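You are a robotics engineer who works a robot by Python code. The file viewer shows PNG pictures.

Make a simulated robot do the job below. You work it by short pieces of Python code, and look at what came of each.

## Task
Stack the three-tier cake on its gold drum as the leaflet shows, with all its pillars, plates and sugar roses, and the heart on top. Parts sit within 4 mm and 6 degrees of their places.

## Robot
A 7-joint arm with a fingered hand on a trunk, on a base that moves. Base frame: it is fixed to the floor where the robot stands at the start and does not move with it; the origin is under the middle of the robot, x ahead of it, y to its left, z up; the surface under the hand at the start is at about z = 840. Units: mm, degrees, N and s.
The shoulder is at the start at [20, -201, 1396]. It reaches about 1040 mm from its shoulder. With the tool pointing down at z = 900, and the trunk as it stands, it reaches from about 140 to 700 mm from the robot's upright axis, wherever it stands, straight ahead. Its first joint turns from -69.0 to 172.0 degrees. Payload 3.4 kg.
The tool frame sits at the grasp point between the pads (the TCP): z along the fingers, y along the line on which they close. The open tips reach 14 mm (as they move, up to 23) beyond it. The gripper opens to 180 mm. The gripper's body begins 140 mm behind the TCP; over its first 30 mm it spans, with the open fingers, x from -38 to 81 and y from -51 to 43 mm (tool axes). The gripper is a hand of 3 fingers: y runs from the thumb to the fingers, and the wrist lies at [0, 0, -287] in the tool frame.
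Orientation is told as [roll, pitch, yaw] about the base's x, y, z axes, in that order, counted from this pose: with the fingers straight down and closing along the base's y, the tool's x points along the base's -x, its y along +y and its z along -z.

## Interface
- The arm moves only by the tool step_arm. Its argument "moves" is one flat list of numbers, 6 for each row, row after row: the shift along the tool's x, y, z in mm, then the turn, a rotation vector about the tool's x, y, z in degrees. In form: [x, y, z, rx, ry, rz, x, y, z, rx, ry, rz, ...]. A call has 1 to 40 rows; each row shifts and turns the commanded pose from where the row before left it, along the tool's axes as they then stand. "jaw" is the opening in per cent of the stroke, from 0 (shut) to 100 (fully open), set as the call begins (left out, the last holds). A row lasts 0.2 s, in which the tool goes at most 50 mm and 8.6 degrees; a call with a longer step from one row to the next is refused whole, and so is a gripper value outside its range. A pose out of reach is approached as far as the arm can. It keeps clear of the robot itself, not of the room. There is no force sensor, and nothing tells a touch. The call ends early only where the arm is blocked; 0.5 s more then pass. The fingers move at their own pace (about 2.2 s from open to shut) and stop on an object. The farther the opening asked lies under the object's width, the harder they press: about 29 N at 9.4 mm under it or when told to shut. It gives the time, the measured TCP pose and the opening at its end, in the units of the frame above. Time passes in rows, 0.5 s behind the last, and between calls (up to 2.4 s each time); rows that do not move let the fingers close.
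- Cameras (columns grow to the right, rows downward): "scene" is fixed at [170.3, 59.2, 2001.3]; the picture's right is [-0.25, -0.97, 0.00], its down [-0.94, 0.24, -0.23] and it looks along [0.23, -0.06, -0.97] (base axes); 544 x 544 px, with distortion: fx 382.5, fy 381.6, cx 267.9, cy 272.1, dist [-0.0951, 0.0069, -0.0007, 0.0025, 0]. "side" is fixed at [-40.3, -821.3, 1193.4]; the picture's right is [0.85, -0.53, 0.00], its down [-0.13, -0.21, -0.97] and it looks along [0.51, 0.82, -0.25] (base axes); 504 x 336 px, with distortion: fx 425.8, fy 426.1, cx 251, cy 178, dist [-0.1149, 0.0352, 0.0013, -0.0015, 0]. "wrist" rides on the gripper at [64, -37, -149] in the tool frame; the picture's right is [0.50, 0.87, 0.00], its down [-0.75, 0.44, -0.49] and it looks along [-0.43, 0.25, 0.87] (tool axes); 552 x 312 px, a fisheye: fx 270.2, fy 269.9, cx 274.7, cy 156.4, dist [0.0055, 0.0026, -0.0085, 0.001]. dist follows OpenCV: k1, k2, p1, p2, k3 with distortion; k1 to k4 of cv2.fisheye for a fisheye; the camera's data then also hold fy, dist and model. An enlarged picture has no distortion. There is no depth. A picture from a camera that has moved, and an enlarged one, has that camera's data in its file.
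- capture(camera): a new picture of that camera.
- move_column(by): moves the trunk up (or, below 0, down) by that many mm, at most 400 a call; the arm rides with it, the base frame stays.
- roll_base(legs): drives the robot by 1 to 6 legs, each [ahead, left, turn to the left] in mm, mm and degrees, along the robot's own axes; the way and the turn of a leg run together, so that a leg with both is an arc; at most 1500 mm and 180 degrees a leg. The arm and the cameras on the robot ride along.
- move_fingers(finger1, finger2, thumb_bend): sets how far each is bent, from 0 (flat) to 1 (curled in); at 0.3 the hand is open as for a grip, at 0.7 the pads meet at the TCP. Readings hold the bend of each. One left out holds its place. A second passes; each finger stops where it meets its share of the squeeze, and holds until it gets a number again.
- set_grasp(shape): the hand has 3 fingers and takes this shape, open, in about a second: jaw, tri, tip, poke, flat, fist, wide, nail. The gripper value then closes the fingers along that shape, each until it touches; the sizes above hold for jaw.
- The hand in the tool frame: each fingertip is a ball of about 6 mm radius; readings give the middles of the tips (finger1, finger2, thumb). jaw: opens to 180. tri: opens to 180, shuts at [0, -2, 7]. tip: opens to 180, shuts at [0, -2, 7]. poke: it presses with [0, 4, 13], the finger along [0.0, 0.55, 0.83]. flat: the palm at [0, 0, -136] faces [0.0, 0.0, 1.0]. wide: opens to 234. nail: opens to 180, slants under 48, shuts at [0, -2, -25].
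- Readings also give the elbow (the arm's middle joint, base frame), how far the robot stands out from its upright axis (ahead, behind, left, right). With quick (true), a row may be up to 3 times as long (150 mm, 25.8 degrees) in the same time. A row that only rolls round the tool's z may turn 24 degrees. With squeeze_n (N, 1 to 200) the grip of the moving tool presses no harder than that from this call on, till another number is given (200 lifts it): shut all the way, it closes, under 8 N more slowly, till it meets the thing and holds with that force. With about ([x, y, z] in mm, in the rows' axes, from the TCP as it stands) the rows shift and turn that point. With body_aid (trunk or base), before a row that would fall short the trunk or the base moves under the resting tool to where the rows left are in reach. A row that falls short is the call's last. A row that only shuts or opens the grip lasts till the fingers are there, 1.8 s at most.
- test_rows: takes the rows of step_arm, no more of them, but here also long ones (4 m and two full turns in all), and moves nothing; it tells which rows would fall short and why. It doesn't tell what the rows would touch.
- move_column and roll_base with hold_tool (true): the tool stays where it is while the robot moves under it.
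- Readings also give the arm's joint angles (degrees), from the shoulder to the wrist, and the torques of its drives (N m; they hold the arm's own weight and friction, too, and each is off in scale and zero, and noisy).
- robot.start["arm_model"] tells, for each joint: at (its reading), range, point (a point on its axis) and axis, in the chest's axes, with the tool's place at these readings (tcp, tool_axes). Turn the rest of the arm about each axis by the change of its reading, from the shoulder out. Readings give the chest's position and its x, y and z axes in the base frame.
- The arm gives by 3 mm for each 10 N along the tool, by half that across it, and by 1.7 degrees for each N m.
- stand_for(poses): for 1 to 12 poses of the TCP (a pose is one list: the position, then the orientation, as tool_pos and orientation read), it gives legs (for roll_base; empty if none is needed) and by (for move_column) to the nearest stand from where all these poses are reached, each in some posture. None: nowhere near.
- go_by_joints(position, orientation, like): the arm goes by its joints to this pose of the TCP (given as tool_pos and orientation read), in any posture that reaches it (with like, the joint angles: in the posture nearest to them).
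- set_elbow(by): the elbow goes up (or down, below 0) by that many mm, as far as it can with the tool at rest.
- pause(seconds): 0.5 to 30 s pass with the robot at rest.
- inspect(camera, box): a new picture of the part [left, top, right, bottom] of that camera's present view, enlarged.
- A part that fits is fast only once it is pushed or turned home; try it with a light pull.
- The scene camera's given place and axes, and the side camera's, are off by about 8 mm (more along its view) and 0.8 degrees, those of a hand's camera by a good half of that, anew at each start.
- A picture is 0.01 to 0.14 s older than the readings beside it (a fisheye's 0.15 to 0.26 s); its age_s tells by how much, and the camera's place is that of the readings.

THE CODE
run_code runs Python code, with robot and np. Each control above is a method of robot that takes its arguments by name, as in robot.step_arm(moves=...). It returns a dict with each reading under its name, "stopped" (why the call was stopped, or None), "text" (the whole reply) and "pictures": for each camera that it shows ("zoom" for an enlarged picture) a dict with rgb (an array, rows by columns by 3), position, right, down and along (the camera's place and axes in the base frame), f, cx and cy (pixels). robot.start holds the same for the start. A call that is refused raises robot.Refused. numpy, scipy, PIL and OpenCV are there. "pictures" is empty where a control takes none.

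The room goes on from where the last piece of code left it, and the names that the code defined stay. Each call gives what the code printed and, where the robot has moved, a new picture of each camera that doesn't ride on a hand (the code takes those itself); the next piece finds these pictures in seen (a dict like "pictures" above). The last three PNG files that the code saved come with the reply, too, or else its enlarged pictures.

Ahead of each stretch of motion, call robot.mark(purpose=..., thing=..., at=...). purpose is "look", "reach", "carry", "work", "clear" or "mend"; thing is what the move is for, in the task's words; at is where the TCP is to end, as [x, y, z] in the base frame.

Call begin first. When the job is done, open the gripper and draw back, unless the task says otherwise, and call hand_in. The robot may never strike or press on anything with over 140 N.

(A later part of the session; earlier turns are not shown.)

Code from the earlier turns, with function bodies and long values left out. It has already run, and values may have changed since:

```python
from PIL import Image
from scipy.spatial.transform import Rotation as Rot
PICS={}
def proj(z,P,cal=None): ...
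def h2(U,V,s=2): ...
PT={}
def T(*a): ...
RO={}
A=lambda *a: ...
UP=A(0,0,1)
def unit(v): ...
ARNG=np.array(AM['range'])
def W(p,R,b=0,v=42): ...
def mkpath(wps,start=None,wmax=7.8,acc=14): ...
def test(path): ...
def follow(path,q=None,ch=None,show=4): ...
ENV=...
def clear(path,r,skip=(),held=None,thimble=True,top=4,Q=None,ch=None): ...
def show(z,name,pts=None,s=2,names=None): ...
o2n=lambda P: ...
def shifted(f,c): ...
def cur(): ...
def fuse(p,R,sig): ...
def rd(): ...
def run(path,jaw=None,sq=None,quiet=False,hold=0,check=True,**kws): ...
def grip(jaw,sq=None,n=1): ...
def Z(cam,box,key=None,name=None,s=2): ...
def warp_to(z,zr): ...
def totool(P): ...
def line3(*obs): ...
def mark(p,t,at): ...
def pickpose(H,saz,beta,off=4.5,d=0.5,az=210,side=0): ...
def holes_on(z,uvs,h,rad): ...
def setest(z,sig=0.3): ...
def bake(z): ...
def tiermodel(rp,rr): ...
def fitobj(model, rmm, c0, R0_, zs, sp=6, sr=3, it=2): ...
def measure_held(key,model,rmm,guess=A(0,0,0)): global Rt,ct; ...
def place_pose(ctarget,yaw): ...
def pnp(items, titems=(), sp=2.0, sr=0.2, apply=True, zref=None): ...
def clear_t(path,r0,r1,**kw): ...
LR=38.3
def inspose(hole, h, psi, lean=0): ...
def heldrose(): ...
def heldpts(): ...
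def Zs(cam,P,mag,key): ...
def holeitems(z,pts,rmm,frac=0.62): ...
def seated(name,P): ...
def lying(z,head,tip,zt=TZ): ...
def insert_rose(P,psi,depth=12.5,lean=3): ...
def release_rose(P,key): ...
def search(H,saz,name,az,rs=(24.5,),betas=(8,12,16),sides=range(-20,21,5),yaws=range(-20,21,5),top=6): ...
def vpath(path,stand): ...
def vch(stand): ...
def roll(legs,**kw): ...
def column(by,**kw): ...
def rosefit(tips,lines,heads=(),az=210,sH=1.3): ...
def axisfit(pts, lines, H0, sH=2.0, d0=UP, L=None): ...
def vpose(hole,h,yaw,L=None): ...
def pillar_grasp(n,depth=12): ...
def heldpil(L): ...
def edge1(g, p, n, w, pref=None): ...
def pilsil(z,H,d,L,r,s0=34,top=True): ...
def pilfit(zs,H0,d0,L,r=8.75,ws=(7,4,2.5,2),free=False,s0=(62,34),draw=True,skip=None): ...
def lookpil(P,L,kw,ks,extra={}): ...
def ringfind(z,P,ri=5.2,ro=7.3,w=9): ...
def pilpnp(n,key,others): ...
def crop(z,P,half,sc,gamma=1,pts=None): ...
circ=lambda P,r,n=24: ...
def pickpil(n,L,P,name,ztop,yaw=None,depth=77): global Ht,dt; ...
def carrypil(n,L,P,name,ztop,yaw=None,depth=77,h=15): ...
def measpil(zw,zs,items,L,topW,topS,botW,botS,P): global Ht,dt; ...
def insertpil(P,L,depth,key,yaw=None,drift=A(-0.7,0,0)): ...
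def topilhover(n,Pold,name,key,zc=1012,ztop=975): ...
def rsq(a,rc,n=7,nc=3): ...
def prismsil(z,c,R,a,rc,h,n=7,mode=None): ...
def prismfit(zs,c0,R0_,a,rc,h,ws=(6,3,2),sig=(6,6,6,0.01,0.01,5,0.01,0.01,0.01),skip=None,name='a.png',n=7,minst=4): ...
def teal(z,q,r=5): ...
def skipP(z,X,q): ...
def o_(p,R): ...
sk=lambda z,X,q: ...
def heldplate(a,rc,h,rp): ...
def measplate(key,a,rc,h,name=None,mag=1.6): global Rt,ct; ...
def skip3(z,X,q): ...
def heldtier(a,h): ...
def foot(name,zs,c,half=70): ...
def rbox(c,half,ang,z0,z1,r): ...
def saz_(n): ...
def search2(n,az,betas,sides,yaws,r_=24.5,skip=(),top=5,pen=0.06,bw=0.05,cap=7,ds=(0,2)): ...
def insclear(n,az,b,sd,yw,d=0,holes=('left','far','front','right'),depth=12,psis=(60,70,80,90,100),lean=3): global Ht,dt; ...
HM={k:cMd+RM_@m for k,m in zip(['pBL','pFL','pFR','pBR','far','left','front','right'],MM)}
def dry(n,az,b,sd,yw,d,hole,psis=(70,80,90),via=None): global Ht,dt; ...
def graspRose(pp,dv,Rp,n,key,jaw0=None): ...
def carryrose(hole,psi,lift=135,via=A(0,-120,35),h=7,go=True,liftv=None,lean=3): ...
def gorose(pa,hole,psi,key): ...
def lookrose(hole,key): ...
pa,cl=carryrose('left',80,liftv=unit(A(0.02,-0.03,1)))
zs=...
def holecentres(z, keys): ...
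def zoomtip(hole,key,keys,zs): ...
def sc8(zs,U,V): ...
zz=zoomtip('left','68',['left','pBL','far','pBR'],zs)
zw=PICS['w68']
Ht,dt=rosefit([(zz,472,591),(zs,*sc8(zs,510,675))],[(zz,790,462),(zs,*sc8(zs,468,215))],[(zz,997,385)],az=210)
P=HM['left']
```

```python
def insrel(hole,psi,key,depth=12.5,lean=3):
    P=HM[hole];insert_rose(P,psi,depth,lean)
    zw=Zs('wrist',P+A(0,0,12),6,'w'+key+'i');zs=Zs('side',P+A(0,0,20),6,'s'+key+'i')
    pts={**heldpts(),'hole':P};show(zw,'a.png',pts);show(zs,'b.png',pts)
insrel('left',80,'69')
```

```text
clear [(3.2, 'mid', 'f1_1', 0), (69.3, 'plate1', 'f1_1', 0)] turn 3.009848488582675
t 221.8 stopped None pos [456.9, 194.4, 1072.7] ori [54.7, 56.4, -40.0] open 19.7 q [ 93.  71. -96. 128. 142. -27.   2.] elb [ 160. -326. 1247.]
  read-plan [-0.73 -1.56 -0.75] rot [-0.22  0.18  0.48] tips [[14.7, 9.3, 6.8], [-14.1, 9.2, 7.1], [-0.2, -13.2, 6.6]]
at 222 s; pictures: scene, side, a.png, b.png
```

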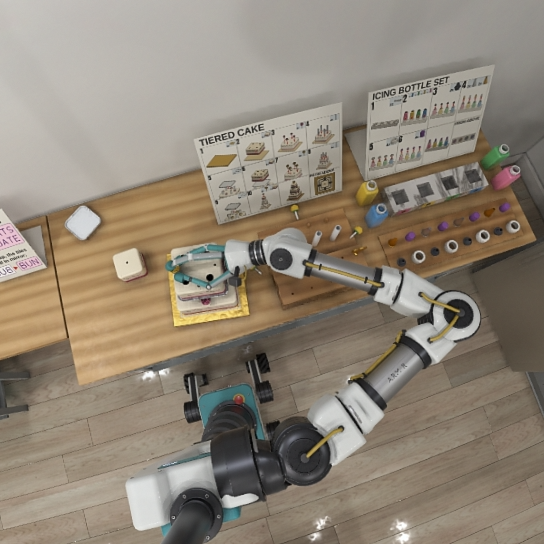

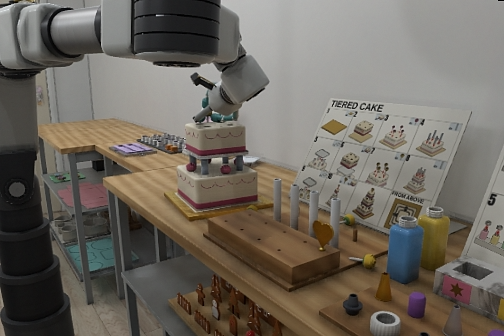

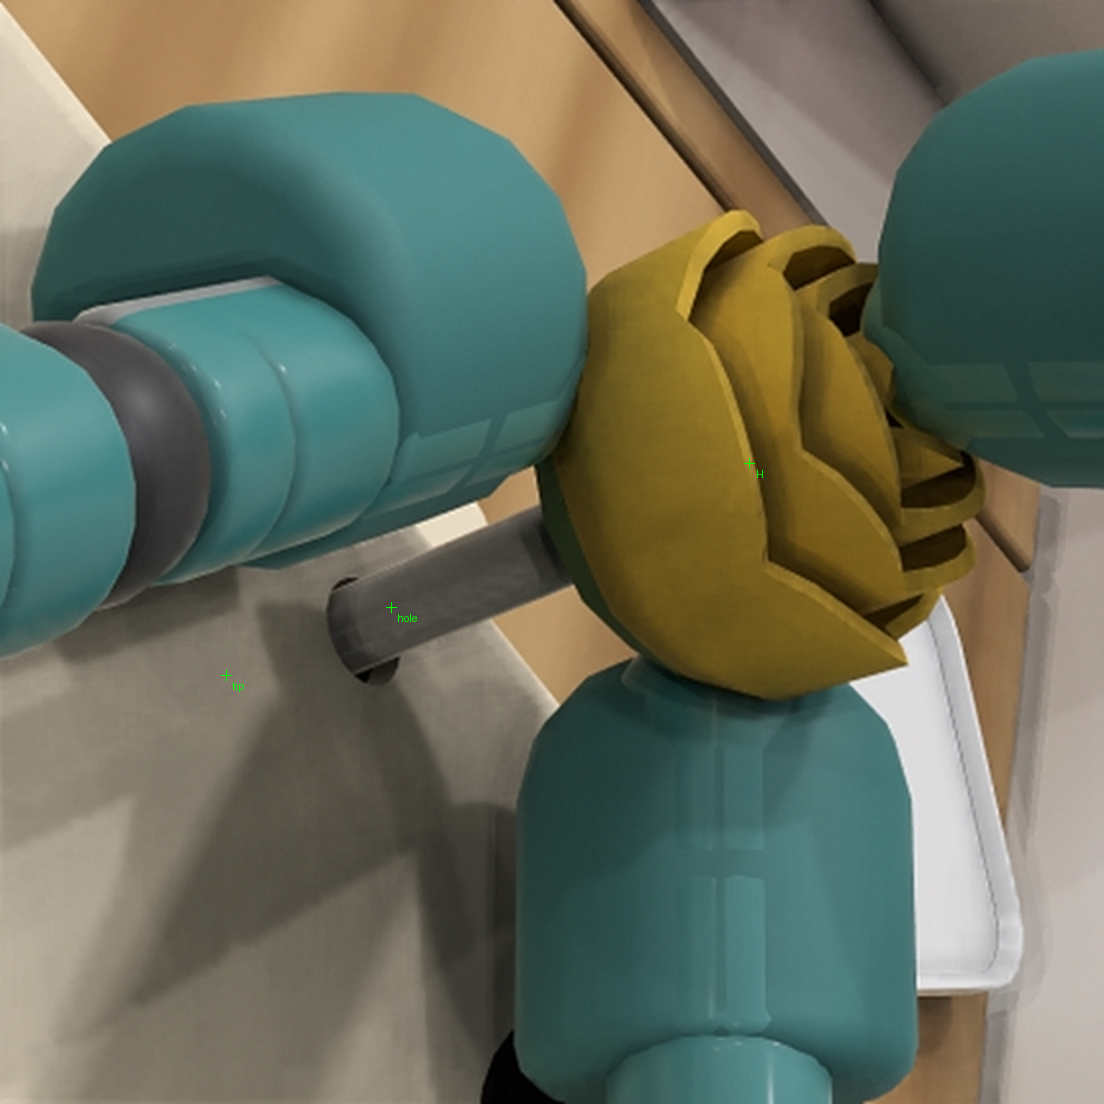

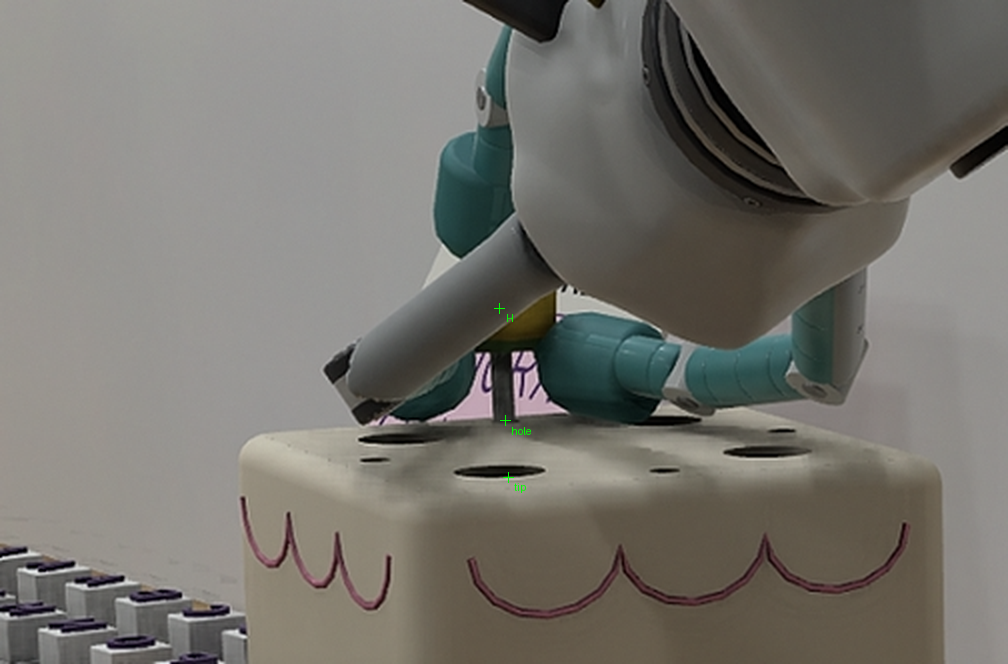

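```python
release_rose(P,'w70');seated('yL',P)
def torose(n,az,b,sd,yw,d,hgt=50,dv=None,rise=55,back=None,r1=26,above=150):
    tp,tR=cur();pp,Rp=pickpose(RO[n][0],saz_(n)+yw,b,off=3*max(0,1-abs(yw)/45),d=0,az=az,side=sd);pp=pp+UP*d
    dv=unit(UP-Rp[:,2]) if dv is None else dv
    top=pp+dv*above;mid=A(top[0],top[1],tp[2]+rise-10) if back is None else back
    Rm=tR@Rot.from_rotvec(Rot.from_matrix(tR.T@Rp).as_rotvec()*0.75).as_matrix()
    pa=mkpath([W(tp+UP*rise,tR,18,25),W(mid,Rm,70,42),W(top,Rp,40,42),W(pp+dv*hgt,Rp,0,25)])
    Q=np.array(follow(pa,show=0));cl=clear(pa[3:],r1,thimble=False,Q=Q[3:],top=5)
    print(len(pa),cl,'marg',np.round(np.minimum(Q-ARNG[:,0],ARNG[:,1]-Q).min(0)),'end',np.round(Q[-1]))
    print('  last',clear([(pp+dv*s,Rp) for s in range(0,hgt,4)],r1,thimble=False,skip=(n,),top=5))
    return pa,cl,pp,Rp,dv
for prm in [(19,-5,-15,2),(19,-8,-12,2),(19,-18,-3,2),(17,-7,-17,2)]:
    for dv_ in (None,UP): pa,cl,pp,Rp,dv=torose('Y1',210,*prm,dv=dv_,back=A(500,-20,1110))
```

```text
t 223.0 stopped None pos [458.3, 194.6, 1075.6] ori [54.6, 56.5, -40.0] open 39.1 q [ 93.  71. -96. 128. 142. -28.   2.] elb [ 161. -323. 1248.]
  read-plan [ 0.64 -0.96 -0.03] rot [-0.05  0.15  0.26] tips [[22.9, 13.1, 7.9], [-22.6, 13.4, 7.0], [0.4, -25.1, 6.5]]
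21 [(16.9, 'W0', 'f1_1', 17), (21.9, 'mid', 'cam', 17), (23.2, 'big', 'f2_1', 17), (26.0, 'rR', 'f2_1', 17), (26.5, 'plate1', 'f2_2', 17)] marg [55. 66. 38. 14. 21. 20. 77.] end [ 101.   44. -109.  100.  110.  -88.   95.]
  last [(0.8, 'table', 'f0_0', 0), (7.0, 'W0', 'f1_2', 3), (11.5, 'drum', 'f0_0', 0), (12.4, 'mid', 'cam', 0), (12.8, 'plate1', 'cam', 0)]
21 [(14.2, 'mid', 'cam', 17), (18.6, 'W0', 'f1_1', 17), (24.6, 'big', 'f2_1', 17), (25.8, 'rR', 'f2_1', 17), (27.8, 'plate1', 'f2_2', 17)] marg [55. 68. 38. 14. 21. 20. 75.] end [ 101.   45. -109.  102.  109.  -88.   96.]
  last [(0.8, 'table', 'f0_0', 0), (7.1, 'W0', 'f1_2', 3), (11.5, 'drum', 'f0_0', 0), (12.4, 'mid', 'cam', 9), (12.8, 'plate1', 'cam', 0)]
21 [(13.0, 'W0', 'f1_1', 17), (22.6, 'mid', 'cam', 17), (28.1, 'big', 'f2_1', 17), (30.4, 'rR', 'f2_1', 17), (33.2, 'plate1', 'f2_2', 17)] marg [56. 67. 38. 14. 21. 19. 82.] end [ 100.   45. -109.   99.  111.  -88.   90.]
  last [(0.9, 'table', 'f0_0', 0), (3.7, 'W0', 'f1_2', 0), (10.0, 'drum', 'f0_0', 0), (12.1, 'mid', 'cam', 0), (13.7, 'plate1', 'cam', 0)]
21 [(14.5, 'W0', 'f1_1', 17), (14.8, 'mid', 'cam', 17), (28.9, 'big', 'f2_1', 17), (29.8, 'rR', 'f2_1', 17), (30.2, 'Y1', 'f0_0', 17)] marg [55. 69. 38. 14. 21. 20. 80.] end [ 100.   46. -109.  101.  111.  -88.   91.]
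  last [(0.9, 'table', 'f0_0', 0), (3.7, 'W0', 'f1_2', 4), (10.0, 'drum', 'f0_0', 0), (12.1, 'mid', 'cam', 0), (13.7, 'plate1', 'cam', 0)]
20 [(9.5, 'W0', 'f1_1', 16), (28.1, 'big', 'f0_1', 16), (33.2, 'mid', 'cam', 16), (33.8, 'Y1', 'f0_0', 16), (42.2, 'drum', 'f0_0', 16)] marg [58. 66. 40. 15. 21. 16. 99.] end [  98.   44. -107.   92.  116.  -91.   73.]
  last [(1.4, 'table', 'f0_0', 0), (3.6, 'W0', 'f1_2', 0), (5.8, 'drum', 'f0_0', 0), (10.4, 'tray', 'f1_0', 0), (19.8, 'mid', 'cam', 0)]
20 [(6.2, 'W0', 'f1_1', 16), (24.0, 'mid', 'cam', 16), (24.8, 'big', 'f0_1', 16), (30.5, 'Y1', 'f0_0', 16), (42.0, 'plate1', 'f0_1', 13)] marg [58. 68. 41. 15. 21. 17. 96.] end [  98.   45. -106.   94.  116.  -90.   75.]
  last [(1.4, 'table', 'f0_0', 0), (3.6, 'W0', 'f1_2', 7), (5.8, 'drum', 'f0_0', 0), (10.4, 'tray', 'f1_0', 0), (19.8, 'mid', 'cam', 7)]
21 [(13.4, 'W0', 'f1_1', 17), (25.1, 'mid', 'cam', 17), (25.5, 'big', 'f2_1', 17), (28.1, 'rR', 'f2_1', 17), (31.1, 'plate1', 'f2_2', 17)] marg [55. 69. 39. 14. 21. 21. 76.] end [ 100.   47. -108.  102.  109.  -86.   96.]
  last [(1.6, 'table', 'f0_0', 0), (3.4, 'W0', 'f1_2', 4), (12.8, 'drum', 'f2_0', 0), (15.0, 'mid', 'cam', 0), (15.7, 'tray', 'f1_0', 0)]
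21 [(17.0, 'W0', 'f1_1', 17), (18.2, 'mid', 'cam', 17), (25.5, 'big', 'f2_1', 17), (26.7, 'rR', 'f2_1', 17), (31.1, 'Y1', 'f0_0', 17)] marg [55. 71. 39. 14. 21. 22. 74.] end [ 100.   48. -108.  104.  109.  -86.   97.]
  last [(1.6, 'table', 'f0_0', 0), (4.4, 'W0', 'f1_2', 0), (12.8, 'drum', 'f2_0', 0), (15.0, 'mid', 'cam', 0), (15.7, 'tray', 'f1_0', 0)]
at 223 s; pictures: scene, side, a.png
```

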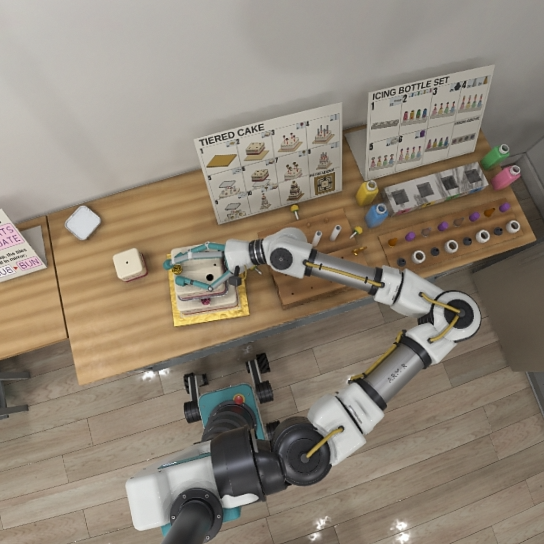

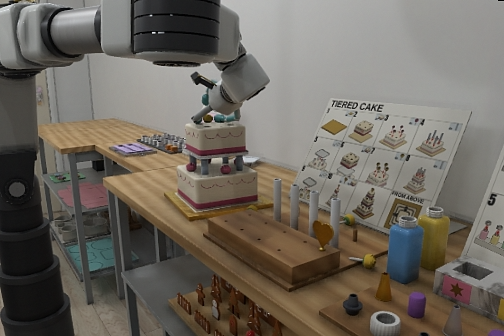

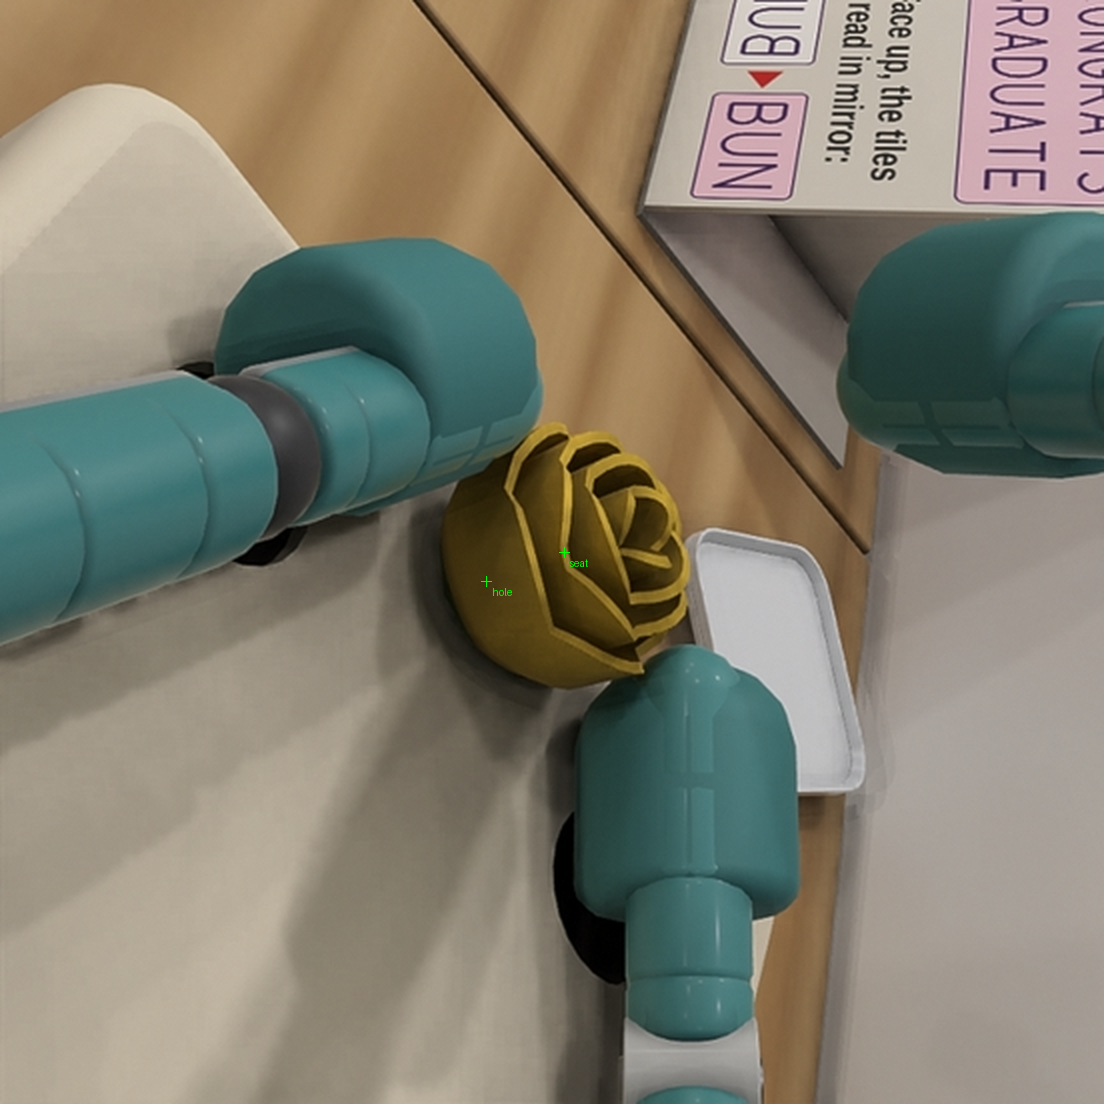

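```python
pa,cl,pp,Rp,dv=torose('Y1',210,19,-5,-15,2,back=A(500,-20,1110))
mark('reach','sugar rose',pp)
run(pa)
zw=Zs('wrist',RO['Y1'][0]+A(-15,-15,0),1.7,'w71')
show(zw,'a.png',{'Y1':RO['Y1'][0],'t':RO['Y1'][0]+LR*RO['Y1'][1],**{k:PT[k] for k in ['hb0','hf0','hb1','hf1','W0','W1','dFR','oFR','oBR','trayFL']}})
zs=Zs('side',A(480,30,950),3,'s71');show(zs,'b.png',{'Y1':RO['Y1'][0],'yL':HM['left']+A(0,0,10.5)})
```

```text
21 [(16.9, 'W0', 'f1_1', 17), (21.9, 'mid', 'cam', 17), (23.2, 'big', 'f2_1', 17), (26.0, 'rR', 'f2_1', 17), (26.5, 'plate1', 'f2_2', 17)] marg [55. 66. 38. 14. 21. 20. 77.] end [ 101.   44. -109.  100.  110.  -88.   95.]
  last [(0.8, 'table', 'f0_0', 0), (7.0, 'W0', 'f1_2', 3), (11.5, 'drum', 'f0_0', 0), (12.4, 'mid', 'cam', 0), (12.8, 'plate1', 'cam', 0)]
t 227.6 stopped None pos [481.2, 4.8, 911.1] ori [-14.3, -13.7, -131.7] open 38.9 q [ 110.   40. -122.  101.  116.  -81.   94.] elb [ 308. -198. 1329.]
  read-plan [-1.78  0.37 -0.99] rot [ 0.11  0.08 -0.3 ] tips [[22.9, 13.1, 7.9], [-23.5, 12.6, 6.6], [0.4, -25.1, 6.5]]
at 228 s; pictures: scene, side, a.png, b.png
```

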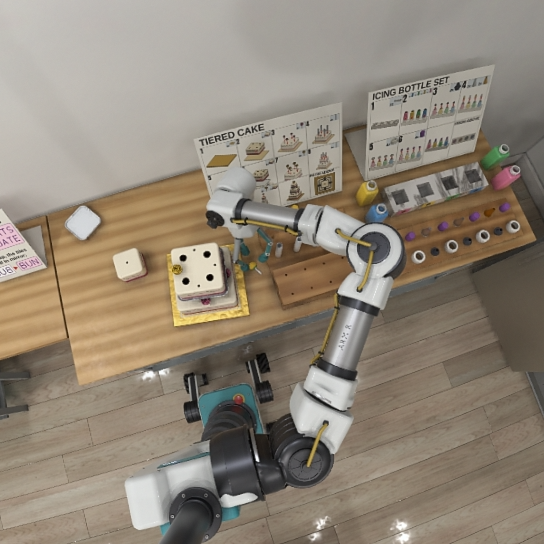

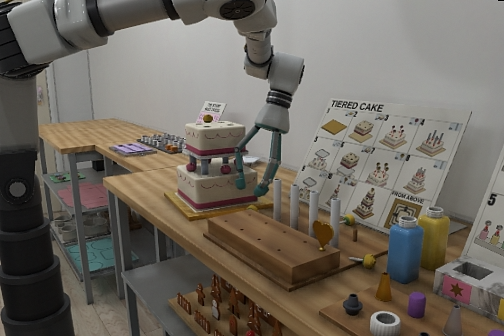

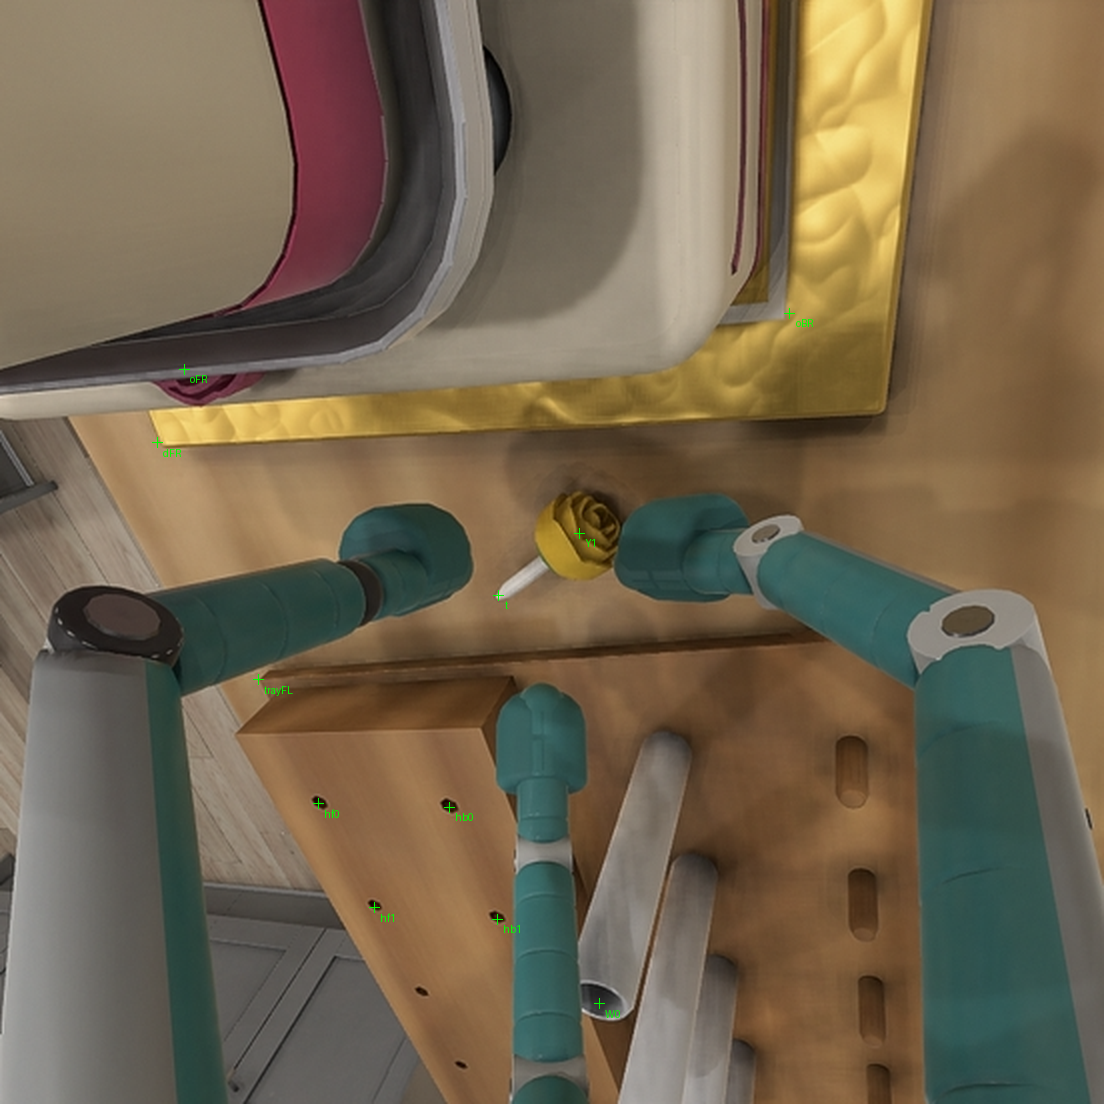

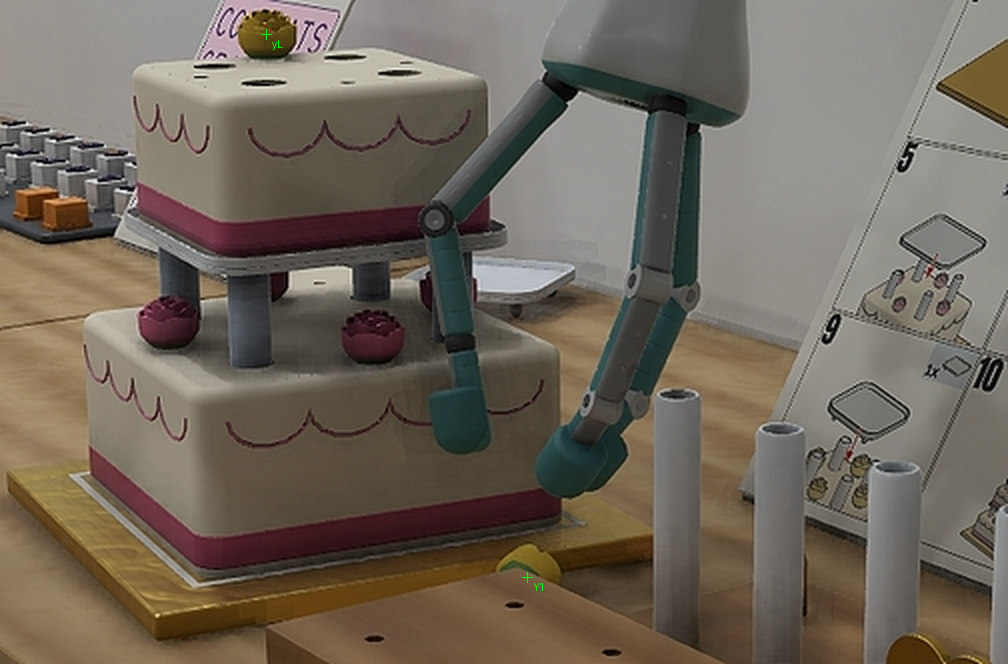

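```python
items=holeitems(zw,[PT[k] for k in ['hb0','hf0','hb1','hf1','hf2','hf3']],3.5)+[(zw,PT['oBR'],*h2(785.5,319)),(zw,PT['dFR'],*h2(162,446))]
pnp(items)
H1,d1,az1=lying(zw,(579,535),(498,597));print(RO['Y1'],saz_('Y1'))
print(clear([(pp+dv*s,Rp) for s in range(0,55,5)],26.5,thimble=False,skip=('Y1',),top=5),cur()[0]-(pp+dv*50))
zc=Zs('scene',A(520,60,1020),5,'c71');tp,tR=cur();show(zc,'c.png',{'cam':tp+tR@A(66,-38,-158)})
```

```text
pnp fix [1.32 1.44 2.27 0.   0.03 0.07] res px [0.  0.2 0.1 0.2 0.2 0.2 0.2 0.7] pose [482.38   6.77 913.16]
rose [474.12   4.55 853.3 ] az -149.2 len 39.0
(array([473.81,   4.66, 853.3 ]), array([-0.86, -0.51, -0.05])) -148.98482137898992
[(0.7, 'table', 'f0_0', 0), (6.7, 'W0', 'f1_2', 2), (11.4, 'drum', 'f0_0', 0), (12.4, 'mid', 'cam', 0), (12.8, 'plate1', 'cam', 0)] [-0.6   2.35  1.06]
at 228 s; pictures: c.png
```

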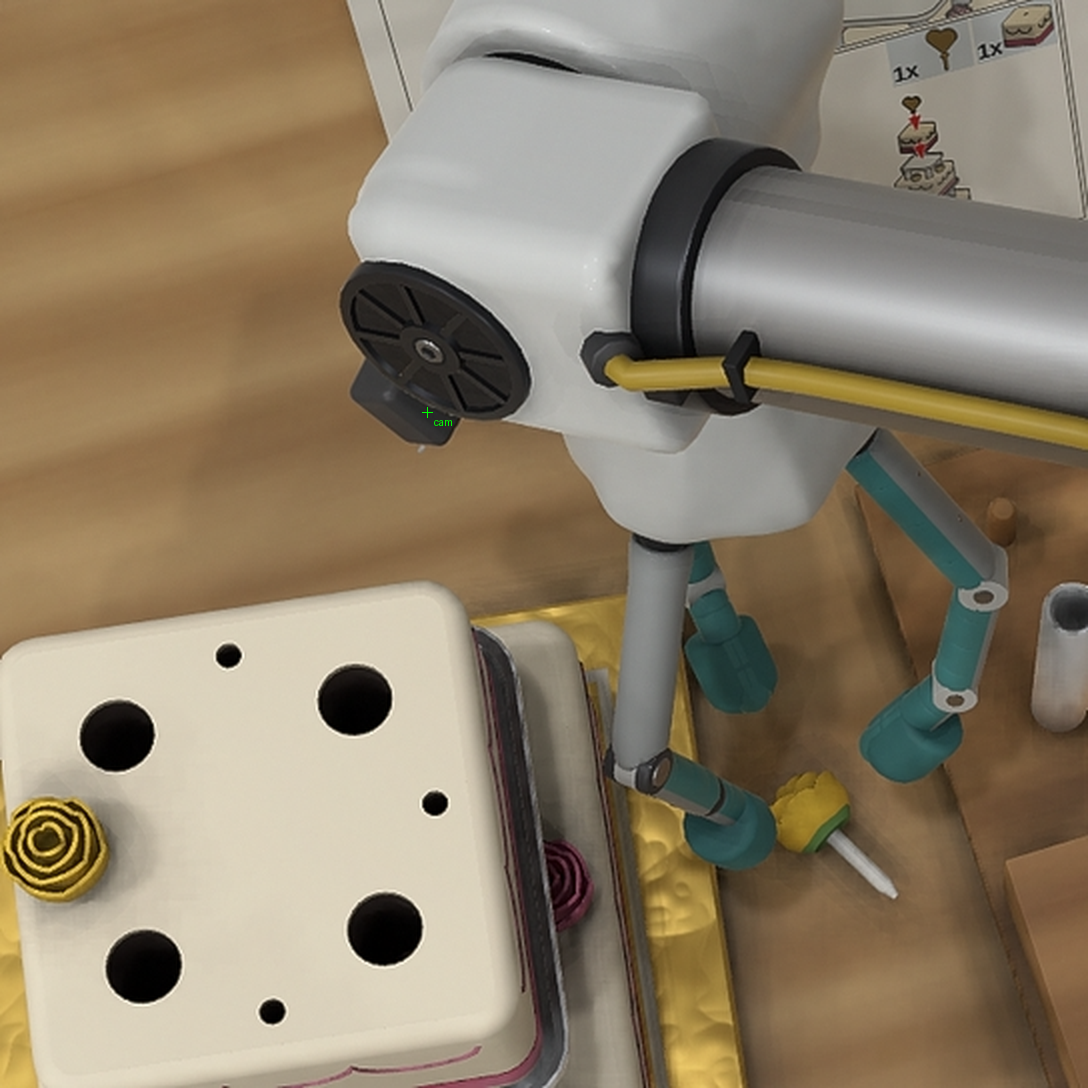

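```python
pp=pp+A(0.3,-0.1,0.3)
zw,zs=graspRose(pp,dv,Rp,'Y1','72')
zc=Zs('scene',RO['Y1'][0],6,'c72');show(zc,'b.png',{'H':RO['Y1'][0],'tip':RO['Y1'][0]+LR*RO['Y1'][1]})
```

```text
t 229.0 stopped None pos [473.2, 2.7, 862.6] ori [-14.2, -13.7, -131.6] open 39.2 q [ 106.   40. -124.  101.  113.  -76.   94.] elb [ 313. -196. 1308.]
  read-plan [-1.56 -1.36 -0.52] rot [ 0.05  0.01 -0.17] tips [[21.8, 13.7, 6.7], [-23.5, 12.6, 6.6], [0.4, -25.1, 6.5]]
grip: t 230.9 open 22.1 tips [[12.7, 6.9, 6.8], [-16.8, 9.8, 6.9], [0.4, -15.1, 5.9]] pos [474.8, 2.4, 862.0] None
at 231 s; pictures: scene, side, a.png, b.png
```

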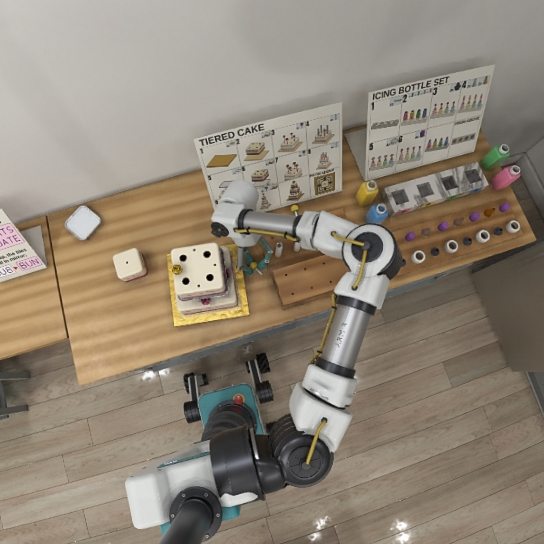

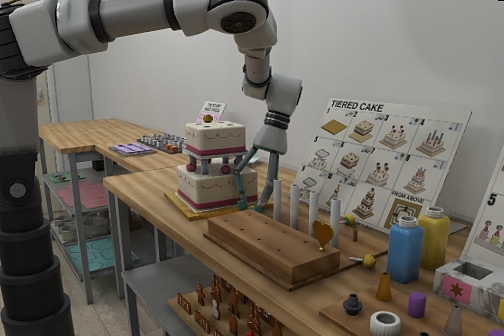

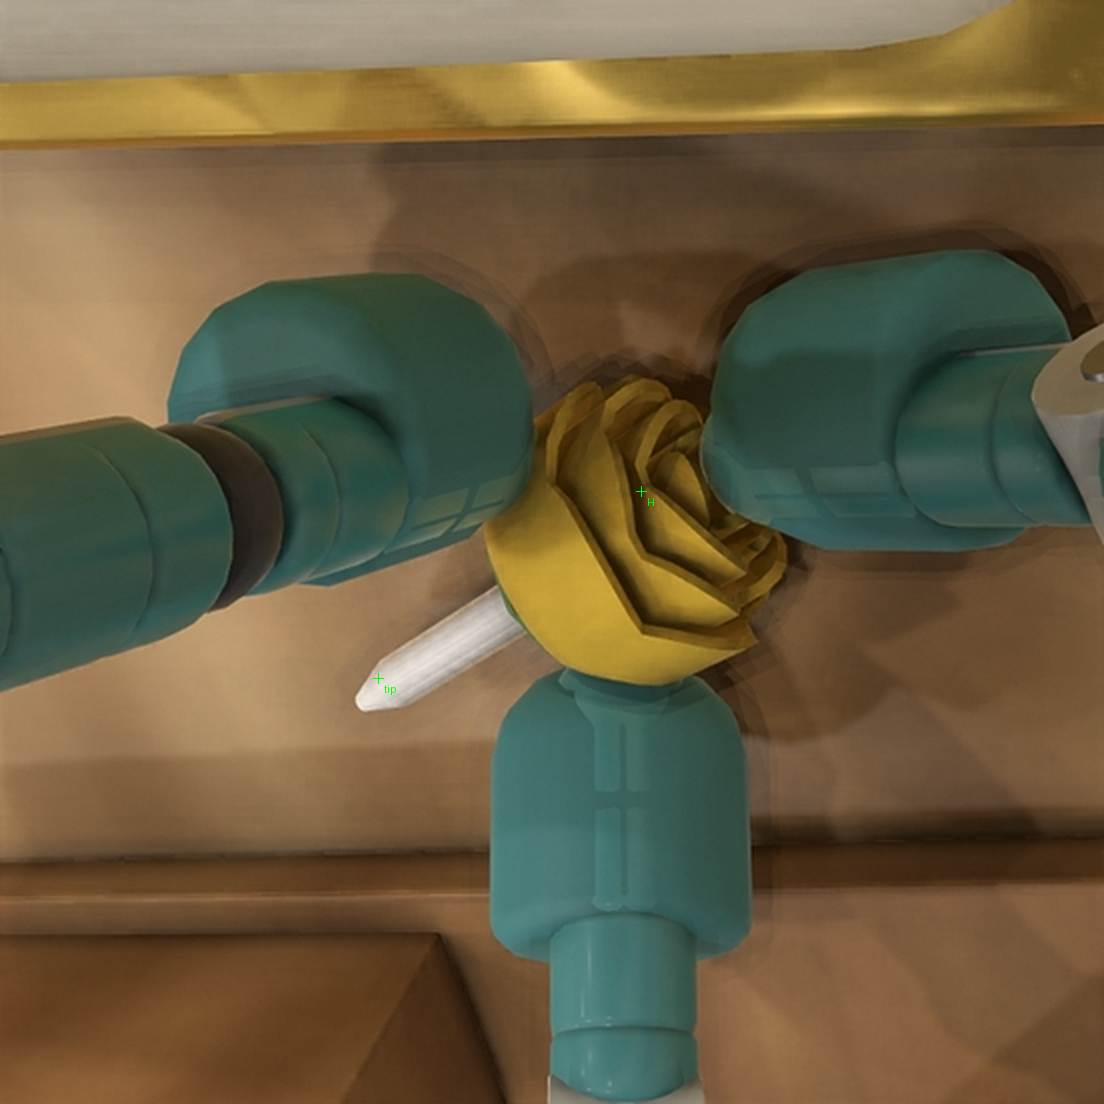

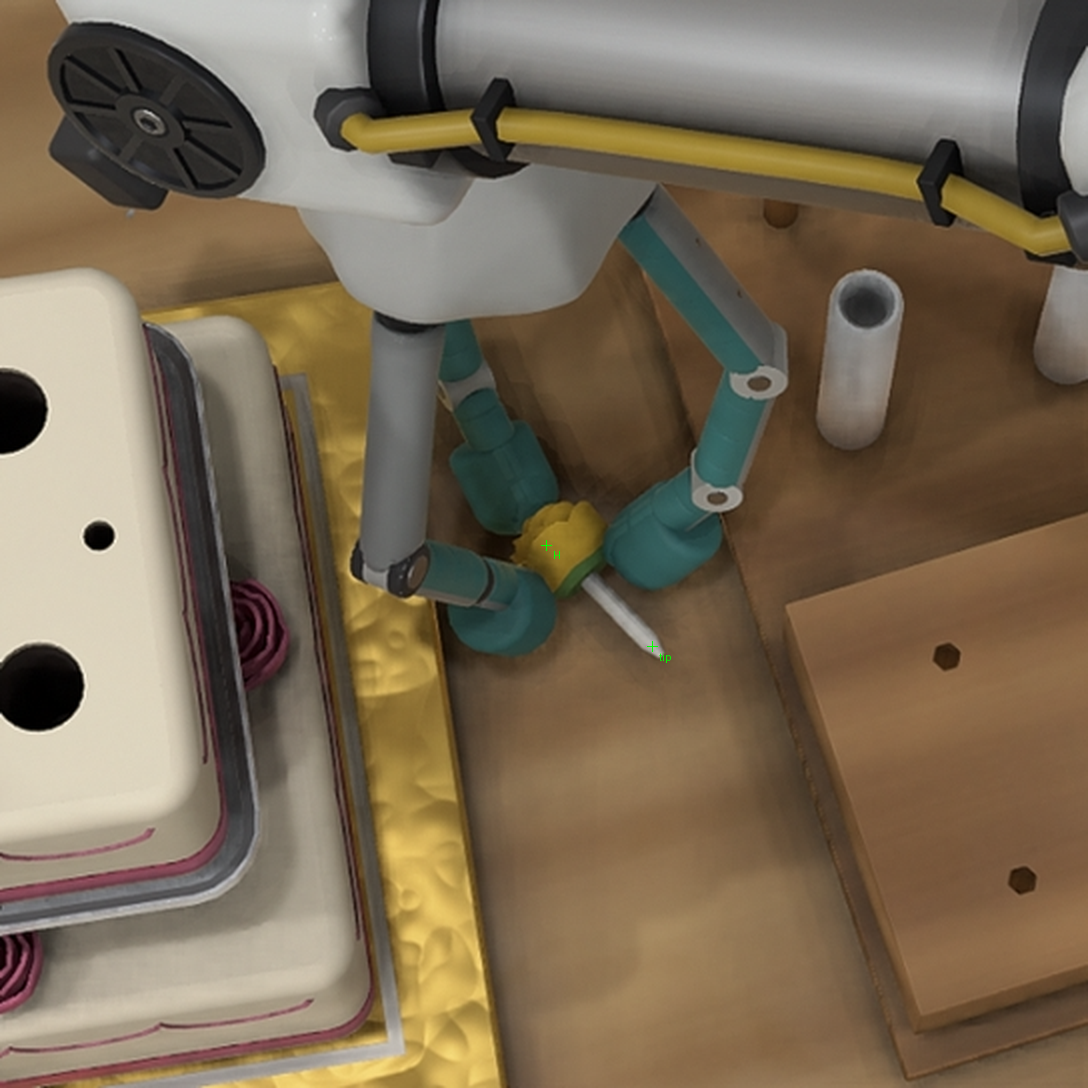

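```python
Ht,dt=rosefit([(zw,360,703),(zc,662,657)],[(zw,512,610),(zc,588,583)],[(zw,635,530),(zc,560,550)],az=200)
ENV.pop('Y1')
for psi in (75,85,95): print(psi,clear([inspose(HM['far'],-12.5,psi,3)],17,thimble=False,top=2),clear([inspose(HM['far'],-10,psi,3)],26,thimble=False,top=2))
pa,cl=carryrose('far',85,lift=170,liftv=unit(A(0.17,-0.06,1)),via=A(12,-110,40))
print(clear(pa[:4],(15,19,16),held=heldrose(),thimble=False,top=5,skip=('table',)),test(pa))
```

```text
head [-1.1   1.56  7.37] az 195.7 pitch 21.7 tip [-35.35  -8.06  21.56] res [-0.2 -0.2  0.2 -2.3 -1.1  1.   0.1 -0.6  0.9 -2.6 -0.9  1.2  1.1]
75 [(8.3, 'mid', 'f1_0', 0), (35.9, 'yL', 'f2_0', 0)] [(7.4, 'mid', 'f1_0', 0), (31.3, 'yL', 'f2_0', 0)]
85 [(9.1, 'mid', 'f1_0', 0), (38.3, 'yL', 'f2_0', 0)] [(7.8, 'mid', 'f1_0', 0), (35.3, 'yL', 'f2_0', 0)]
95 [(9.3, 'mid', 'f1_0', 0), (41.1, 'yL', 'f2_0', 0)] [(8.1, 'mid', 'f1_0', 0), (39.7, 'yL', 'f2_0', 0)]
22 [(6.7, 'mid', 'held', 19), (14.3, 'W0', 'f1_1', 0), (25.7, 'big', 'f2_1', 0), (30.3, 'block', 'held', 0), (30.4, 'rR', 'f2_1', 0)] marg [55. 64. 24. 29. 21. 22. 78.] end [ 88.  70. -82. 115. 142. -49.  16.]
[(8.7, 'W0', 'f1_2', 1), (12.9, 'plate1', 'cam', 0), (13.0, 'mid', 'cam', 0), (15.4, 'drum', 'f0_1', 0), (16.1, 'big', 'f2_2', 0)] every row is in reach
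at 231 s; pictures: scene, side
```

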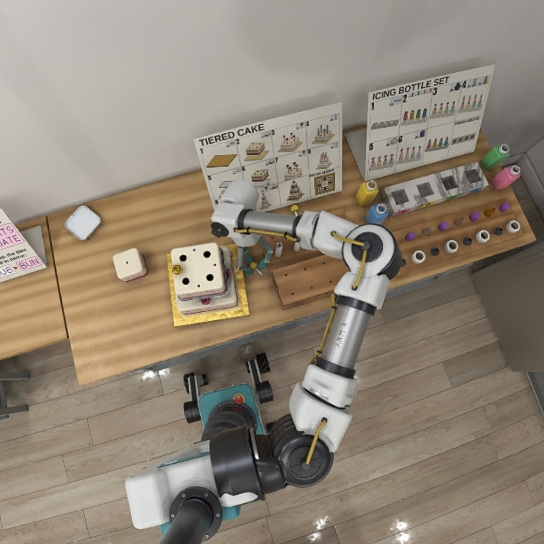

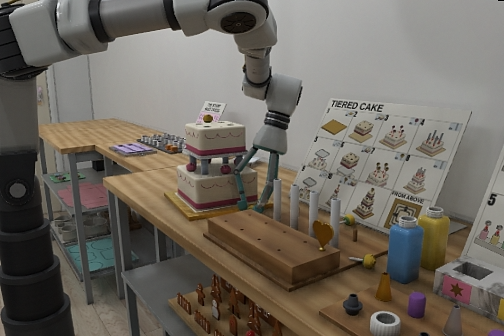

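```python
zw,zs=gorose(pa,'far',85,'73')
```

```text
t 235.6 stopped None pos [501.7, 141.0, 1095.6] ori [31.0, 61.1, -60.7] open 21.5 q [103.  68. -99. 114. 148. -45.  10.] elb [ 176. -316. 1275.]
  read-plan [ 1.13 -3.05 -1.41] rot [ 0.26 -0.18 -0.09] tips [[13.4, 8.0, 6.9], [-16.8, 9.8, 6.9], [-0.3, -15.2, 7.0]]
at 236 s; pictures: scene, side, a.png, b.png
```

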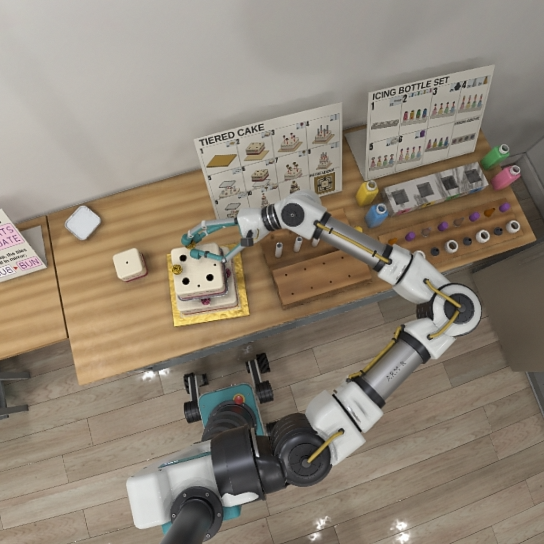

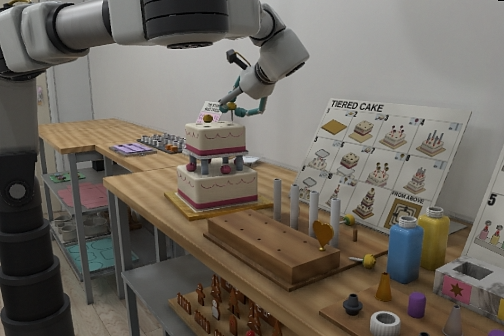

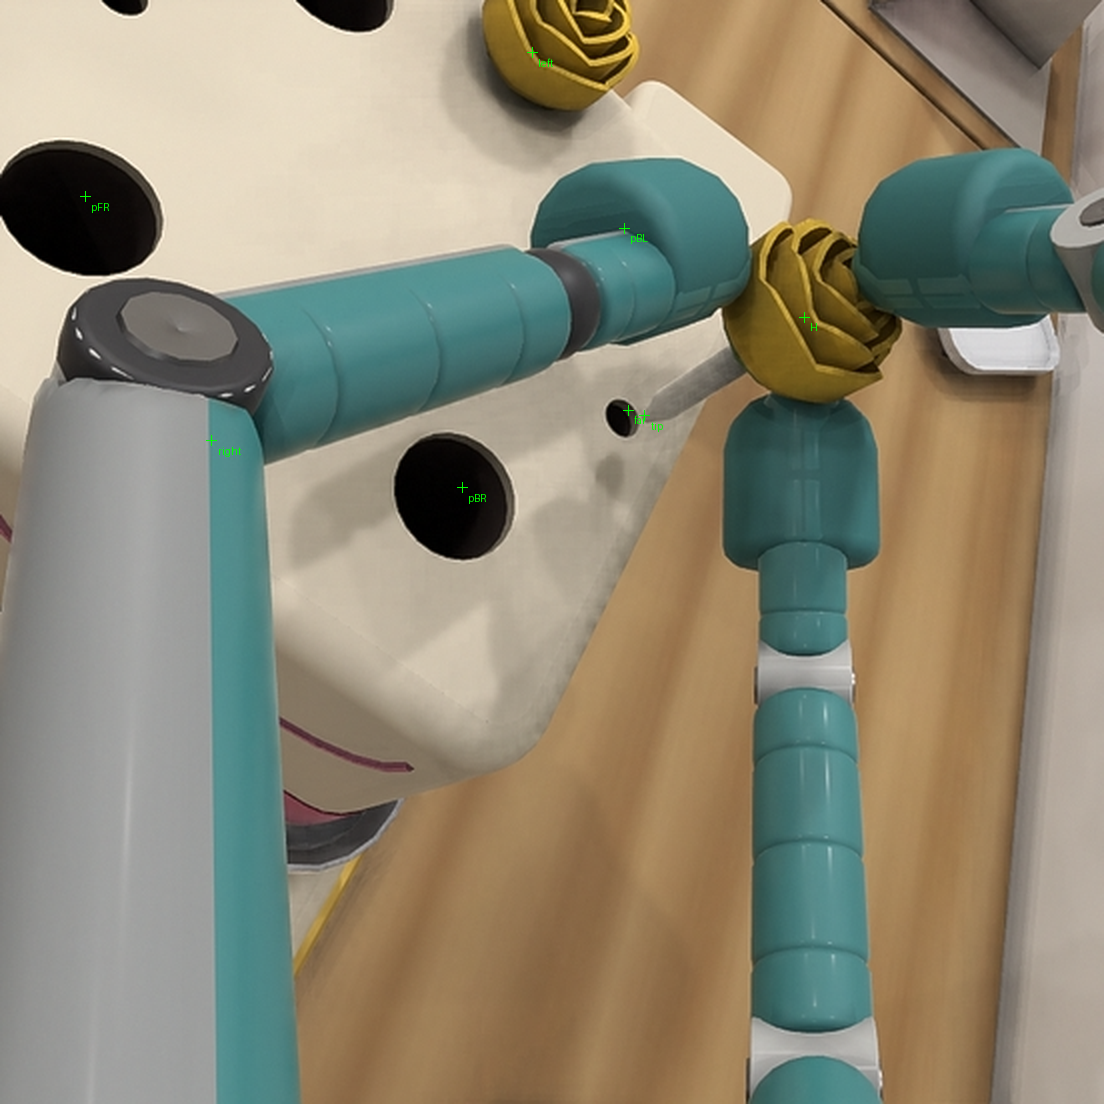

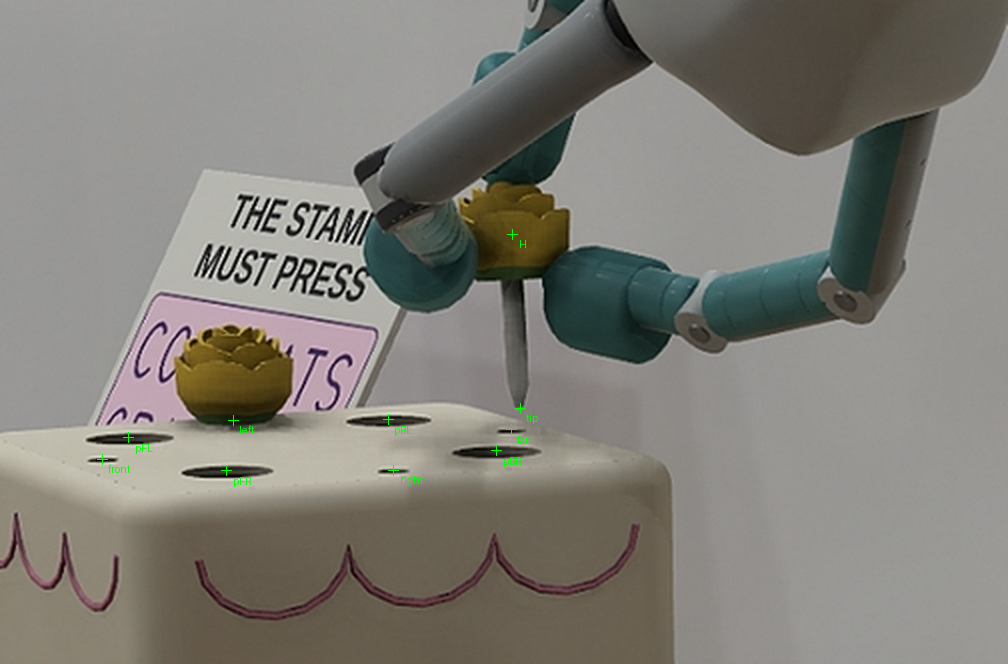

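```python
def zoomtip(hole,key,picks,zs,tit=()):
    zw=PICS['w'+key];pnp([(zw,HM[k],*h2(U,V)) for k,U,V in picks],tit,sp=3,sr=0.25);zs['pose']=cur();P=HM[hole]
    z=Zs('wrist',P+A(0,0,16),6,'w'+key+'z');pts={**heldpts(),'hole':P};show(z,'a.png',pts)
    c=proj(zs,P+A(0,0,18))
    x0,y0=int(round(c[0]))-60,int(round(c[1]))-60;im=Image.fromarray(zs['rgb'][y0:y0+120,x0:x0+120]).resize((960,960),Image.BICUBIC);im.save('b.png')
    zs['crop']=(x0,y0);print('side crop origin',x0,y0,'hole at',(proj(zs,P)-[x0,y0]+.5)*8-.5);return z
zz=zoomtip('far','73',[('pBR',454.5,496),('far',622,418),('pFR',80,208)],zs)
```

```text
pnp fix [-0.22  0.67  2.02 -0.04  0.03  0.06] res px [0.4 0.3 0.1] pose [ 501.04  141.69 1097.1 ]
side crop origin 194 114 hole at [494.28 809.07]
at 236 s; pictures: a.png, b.png
```

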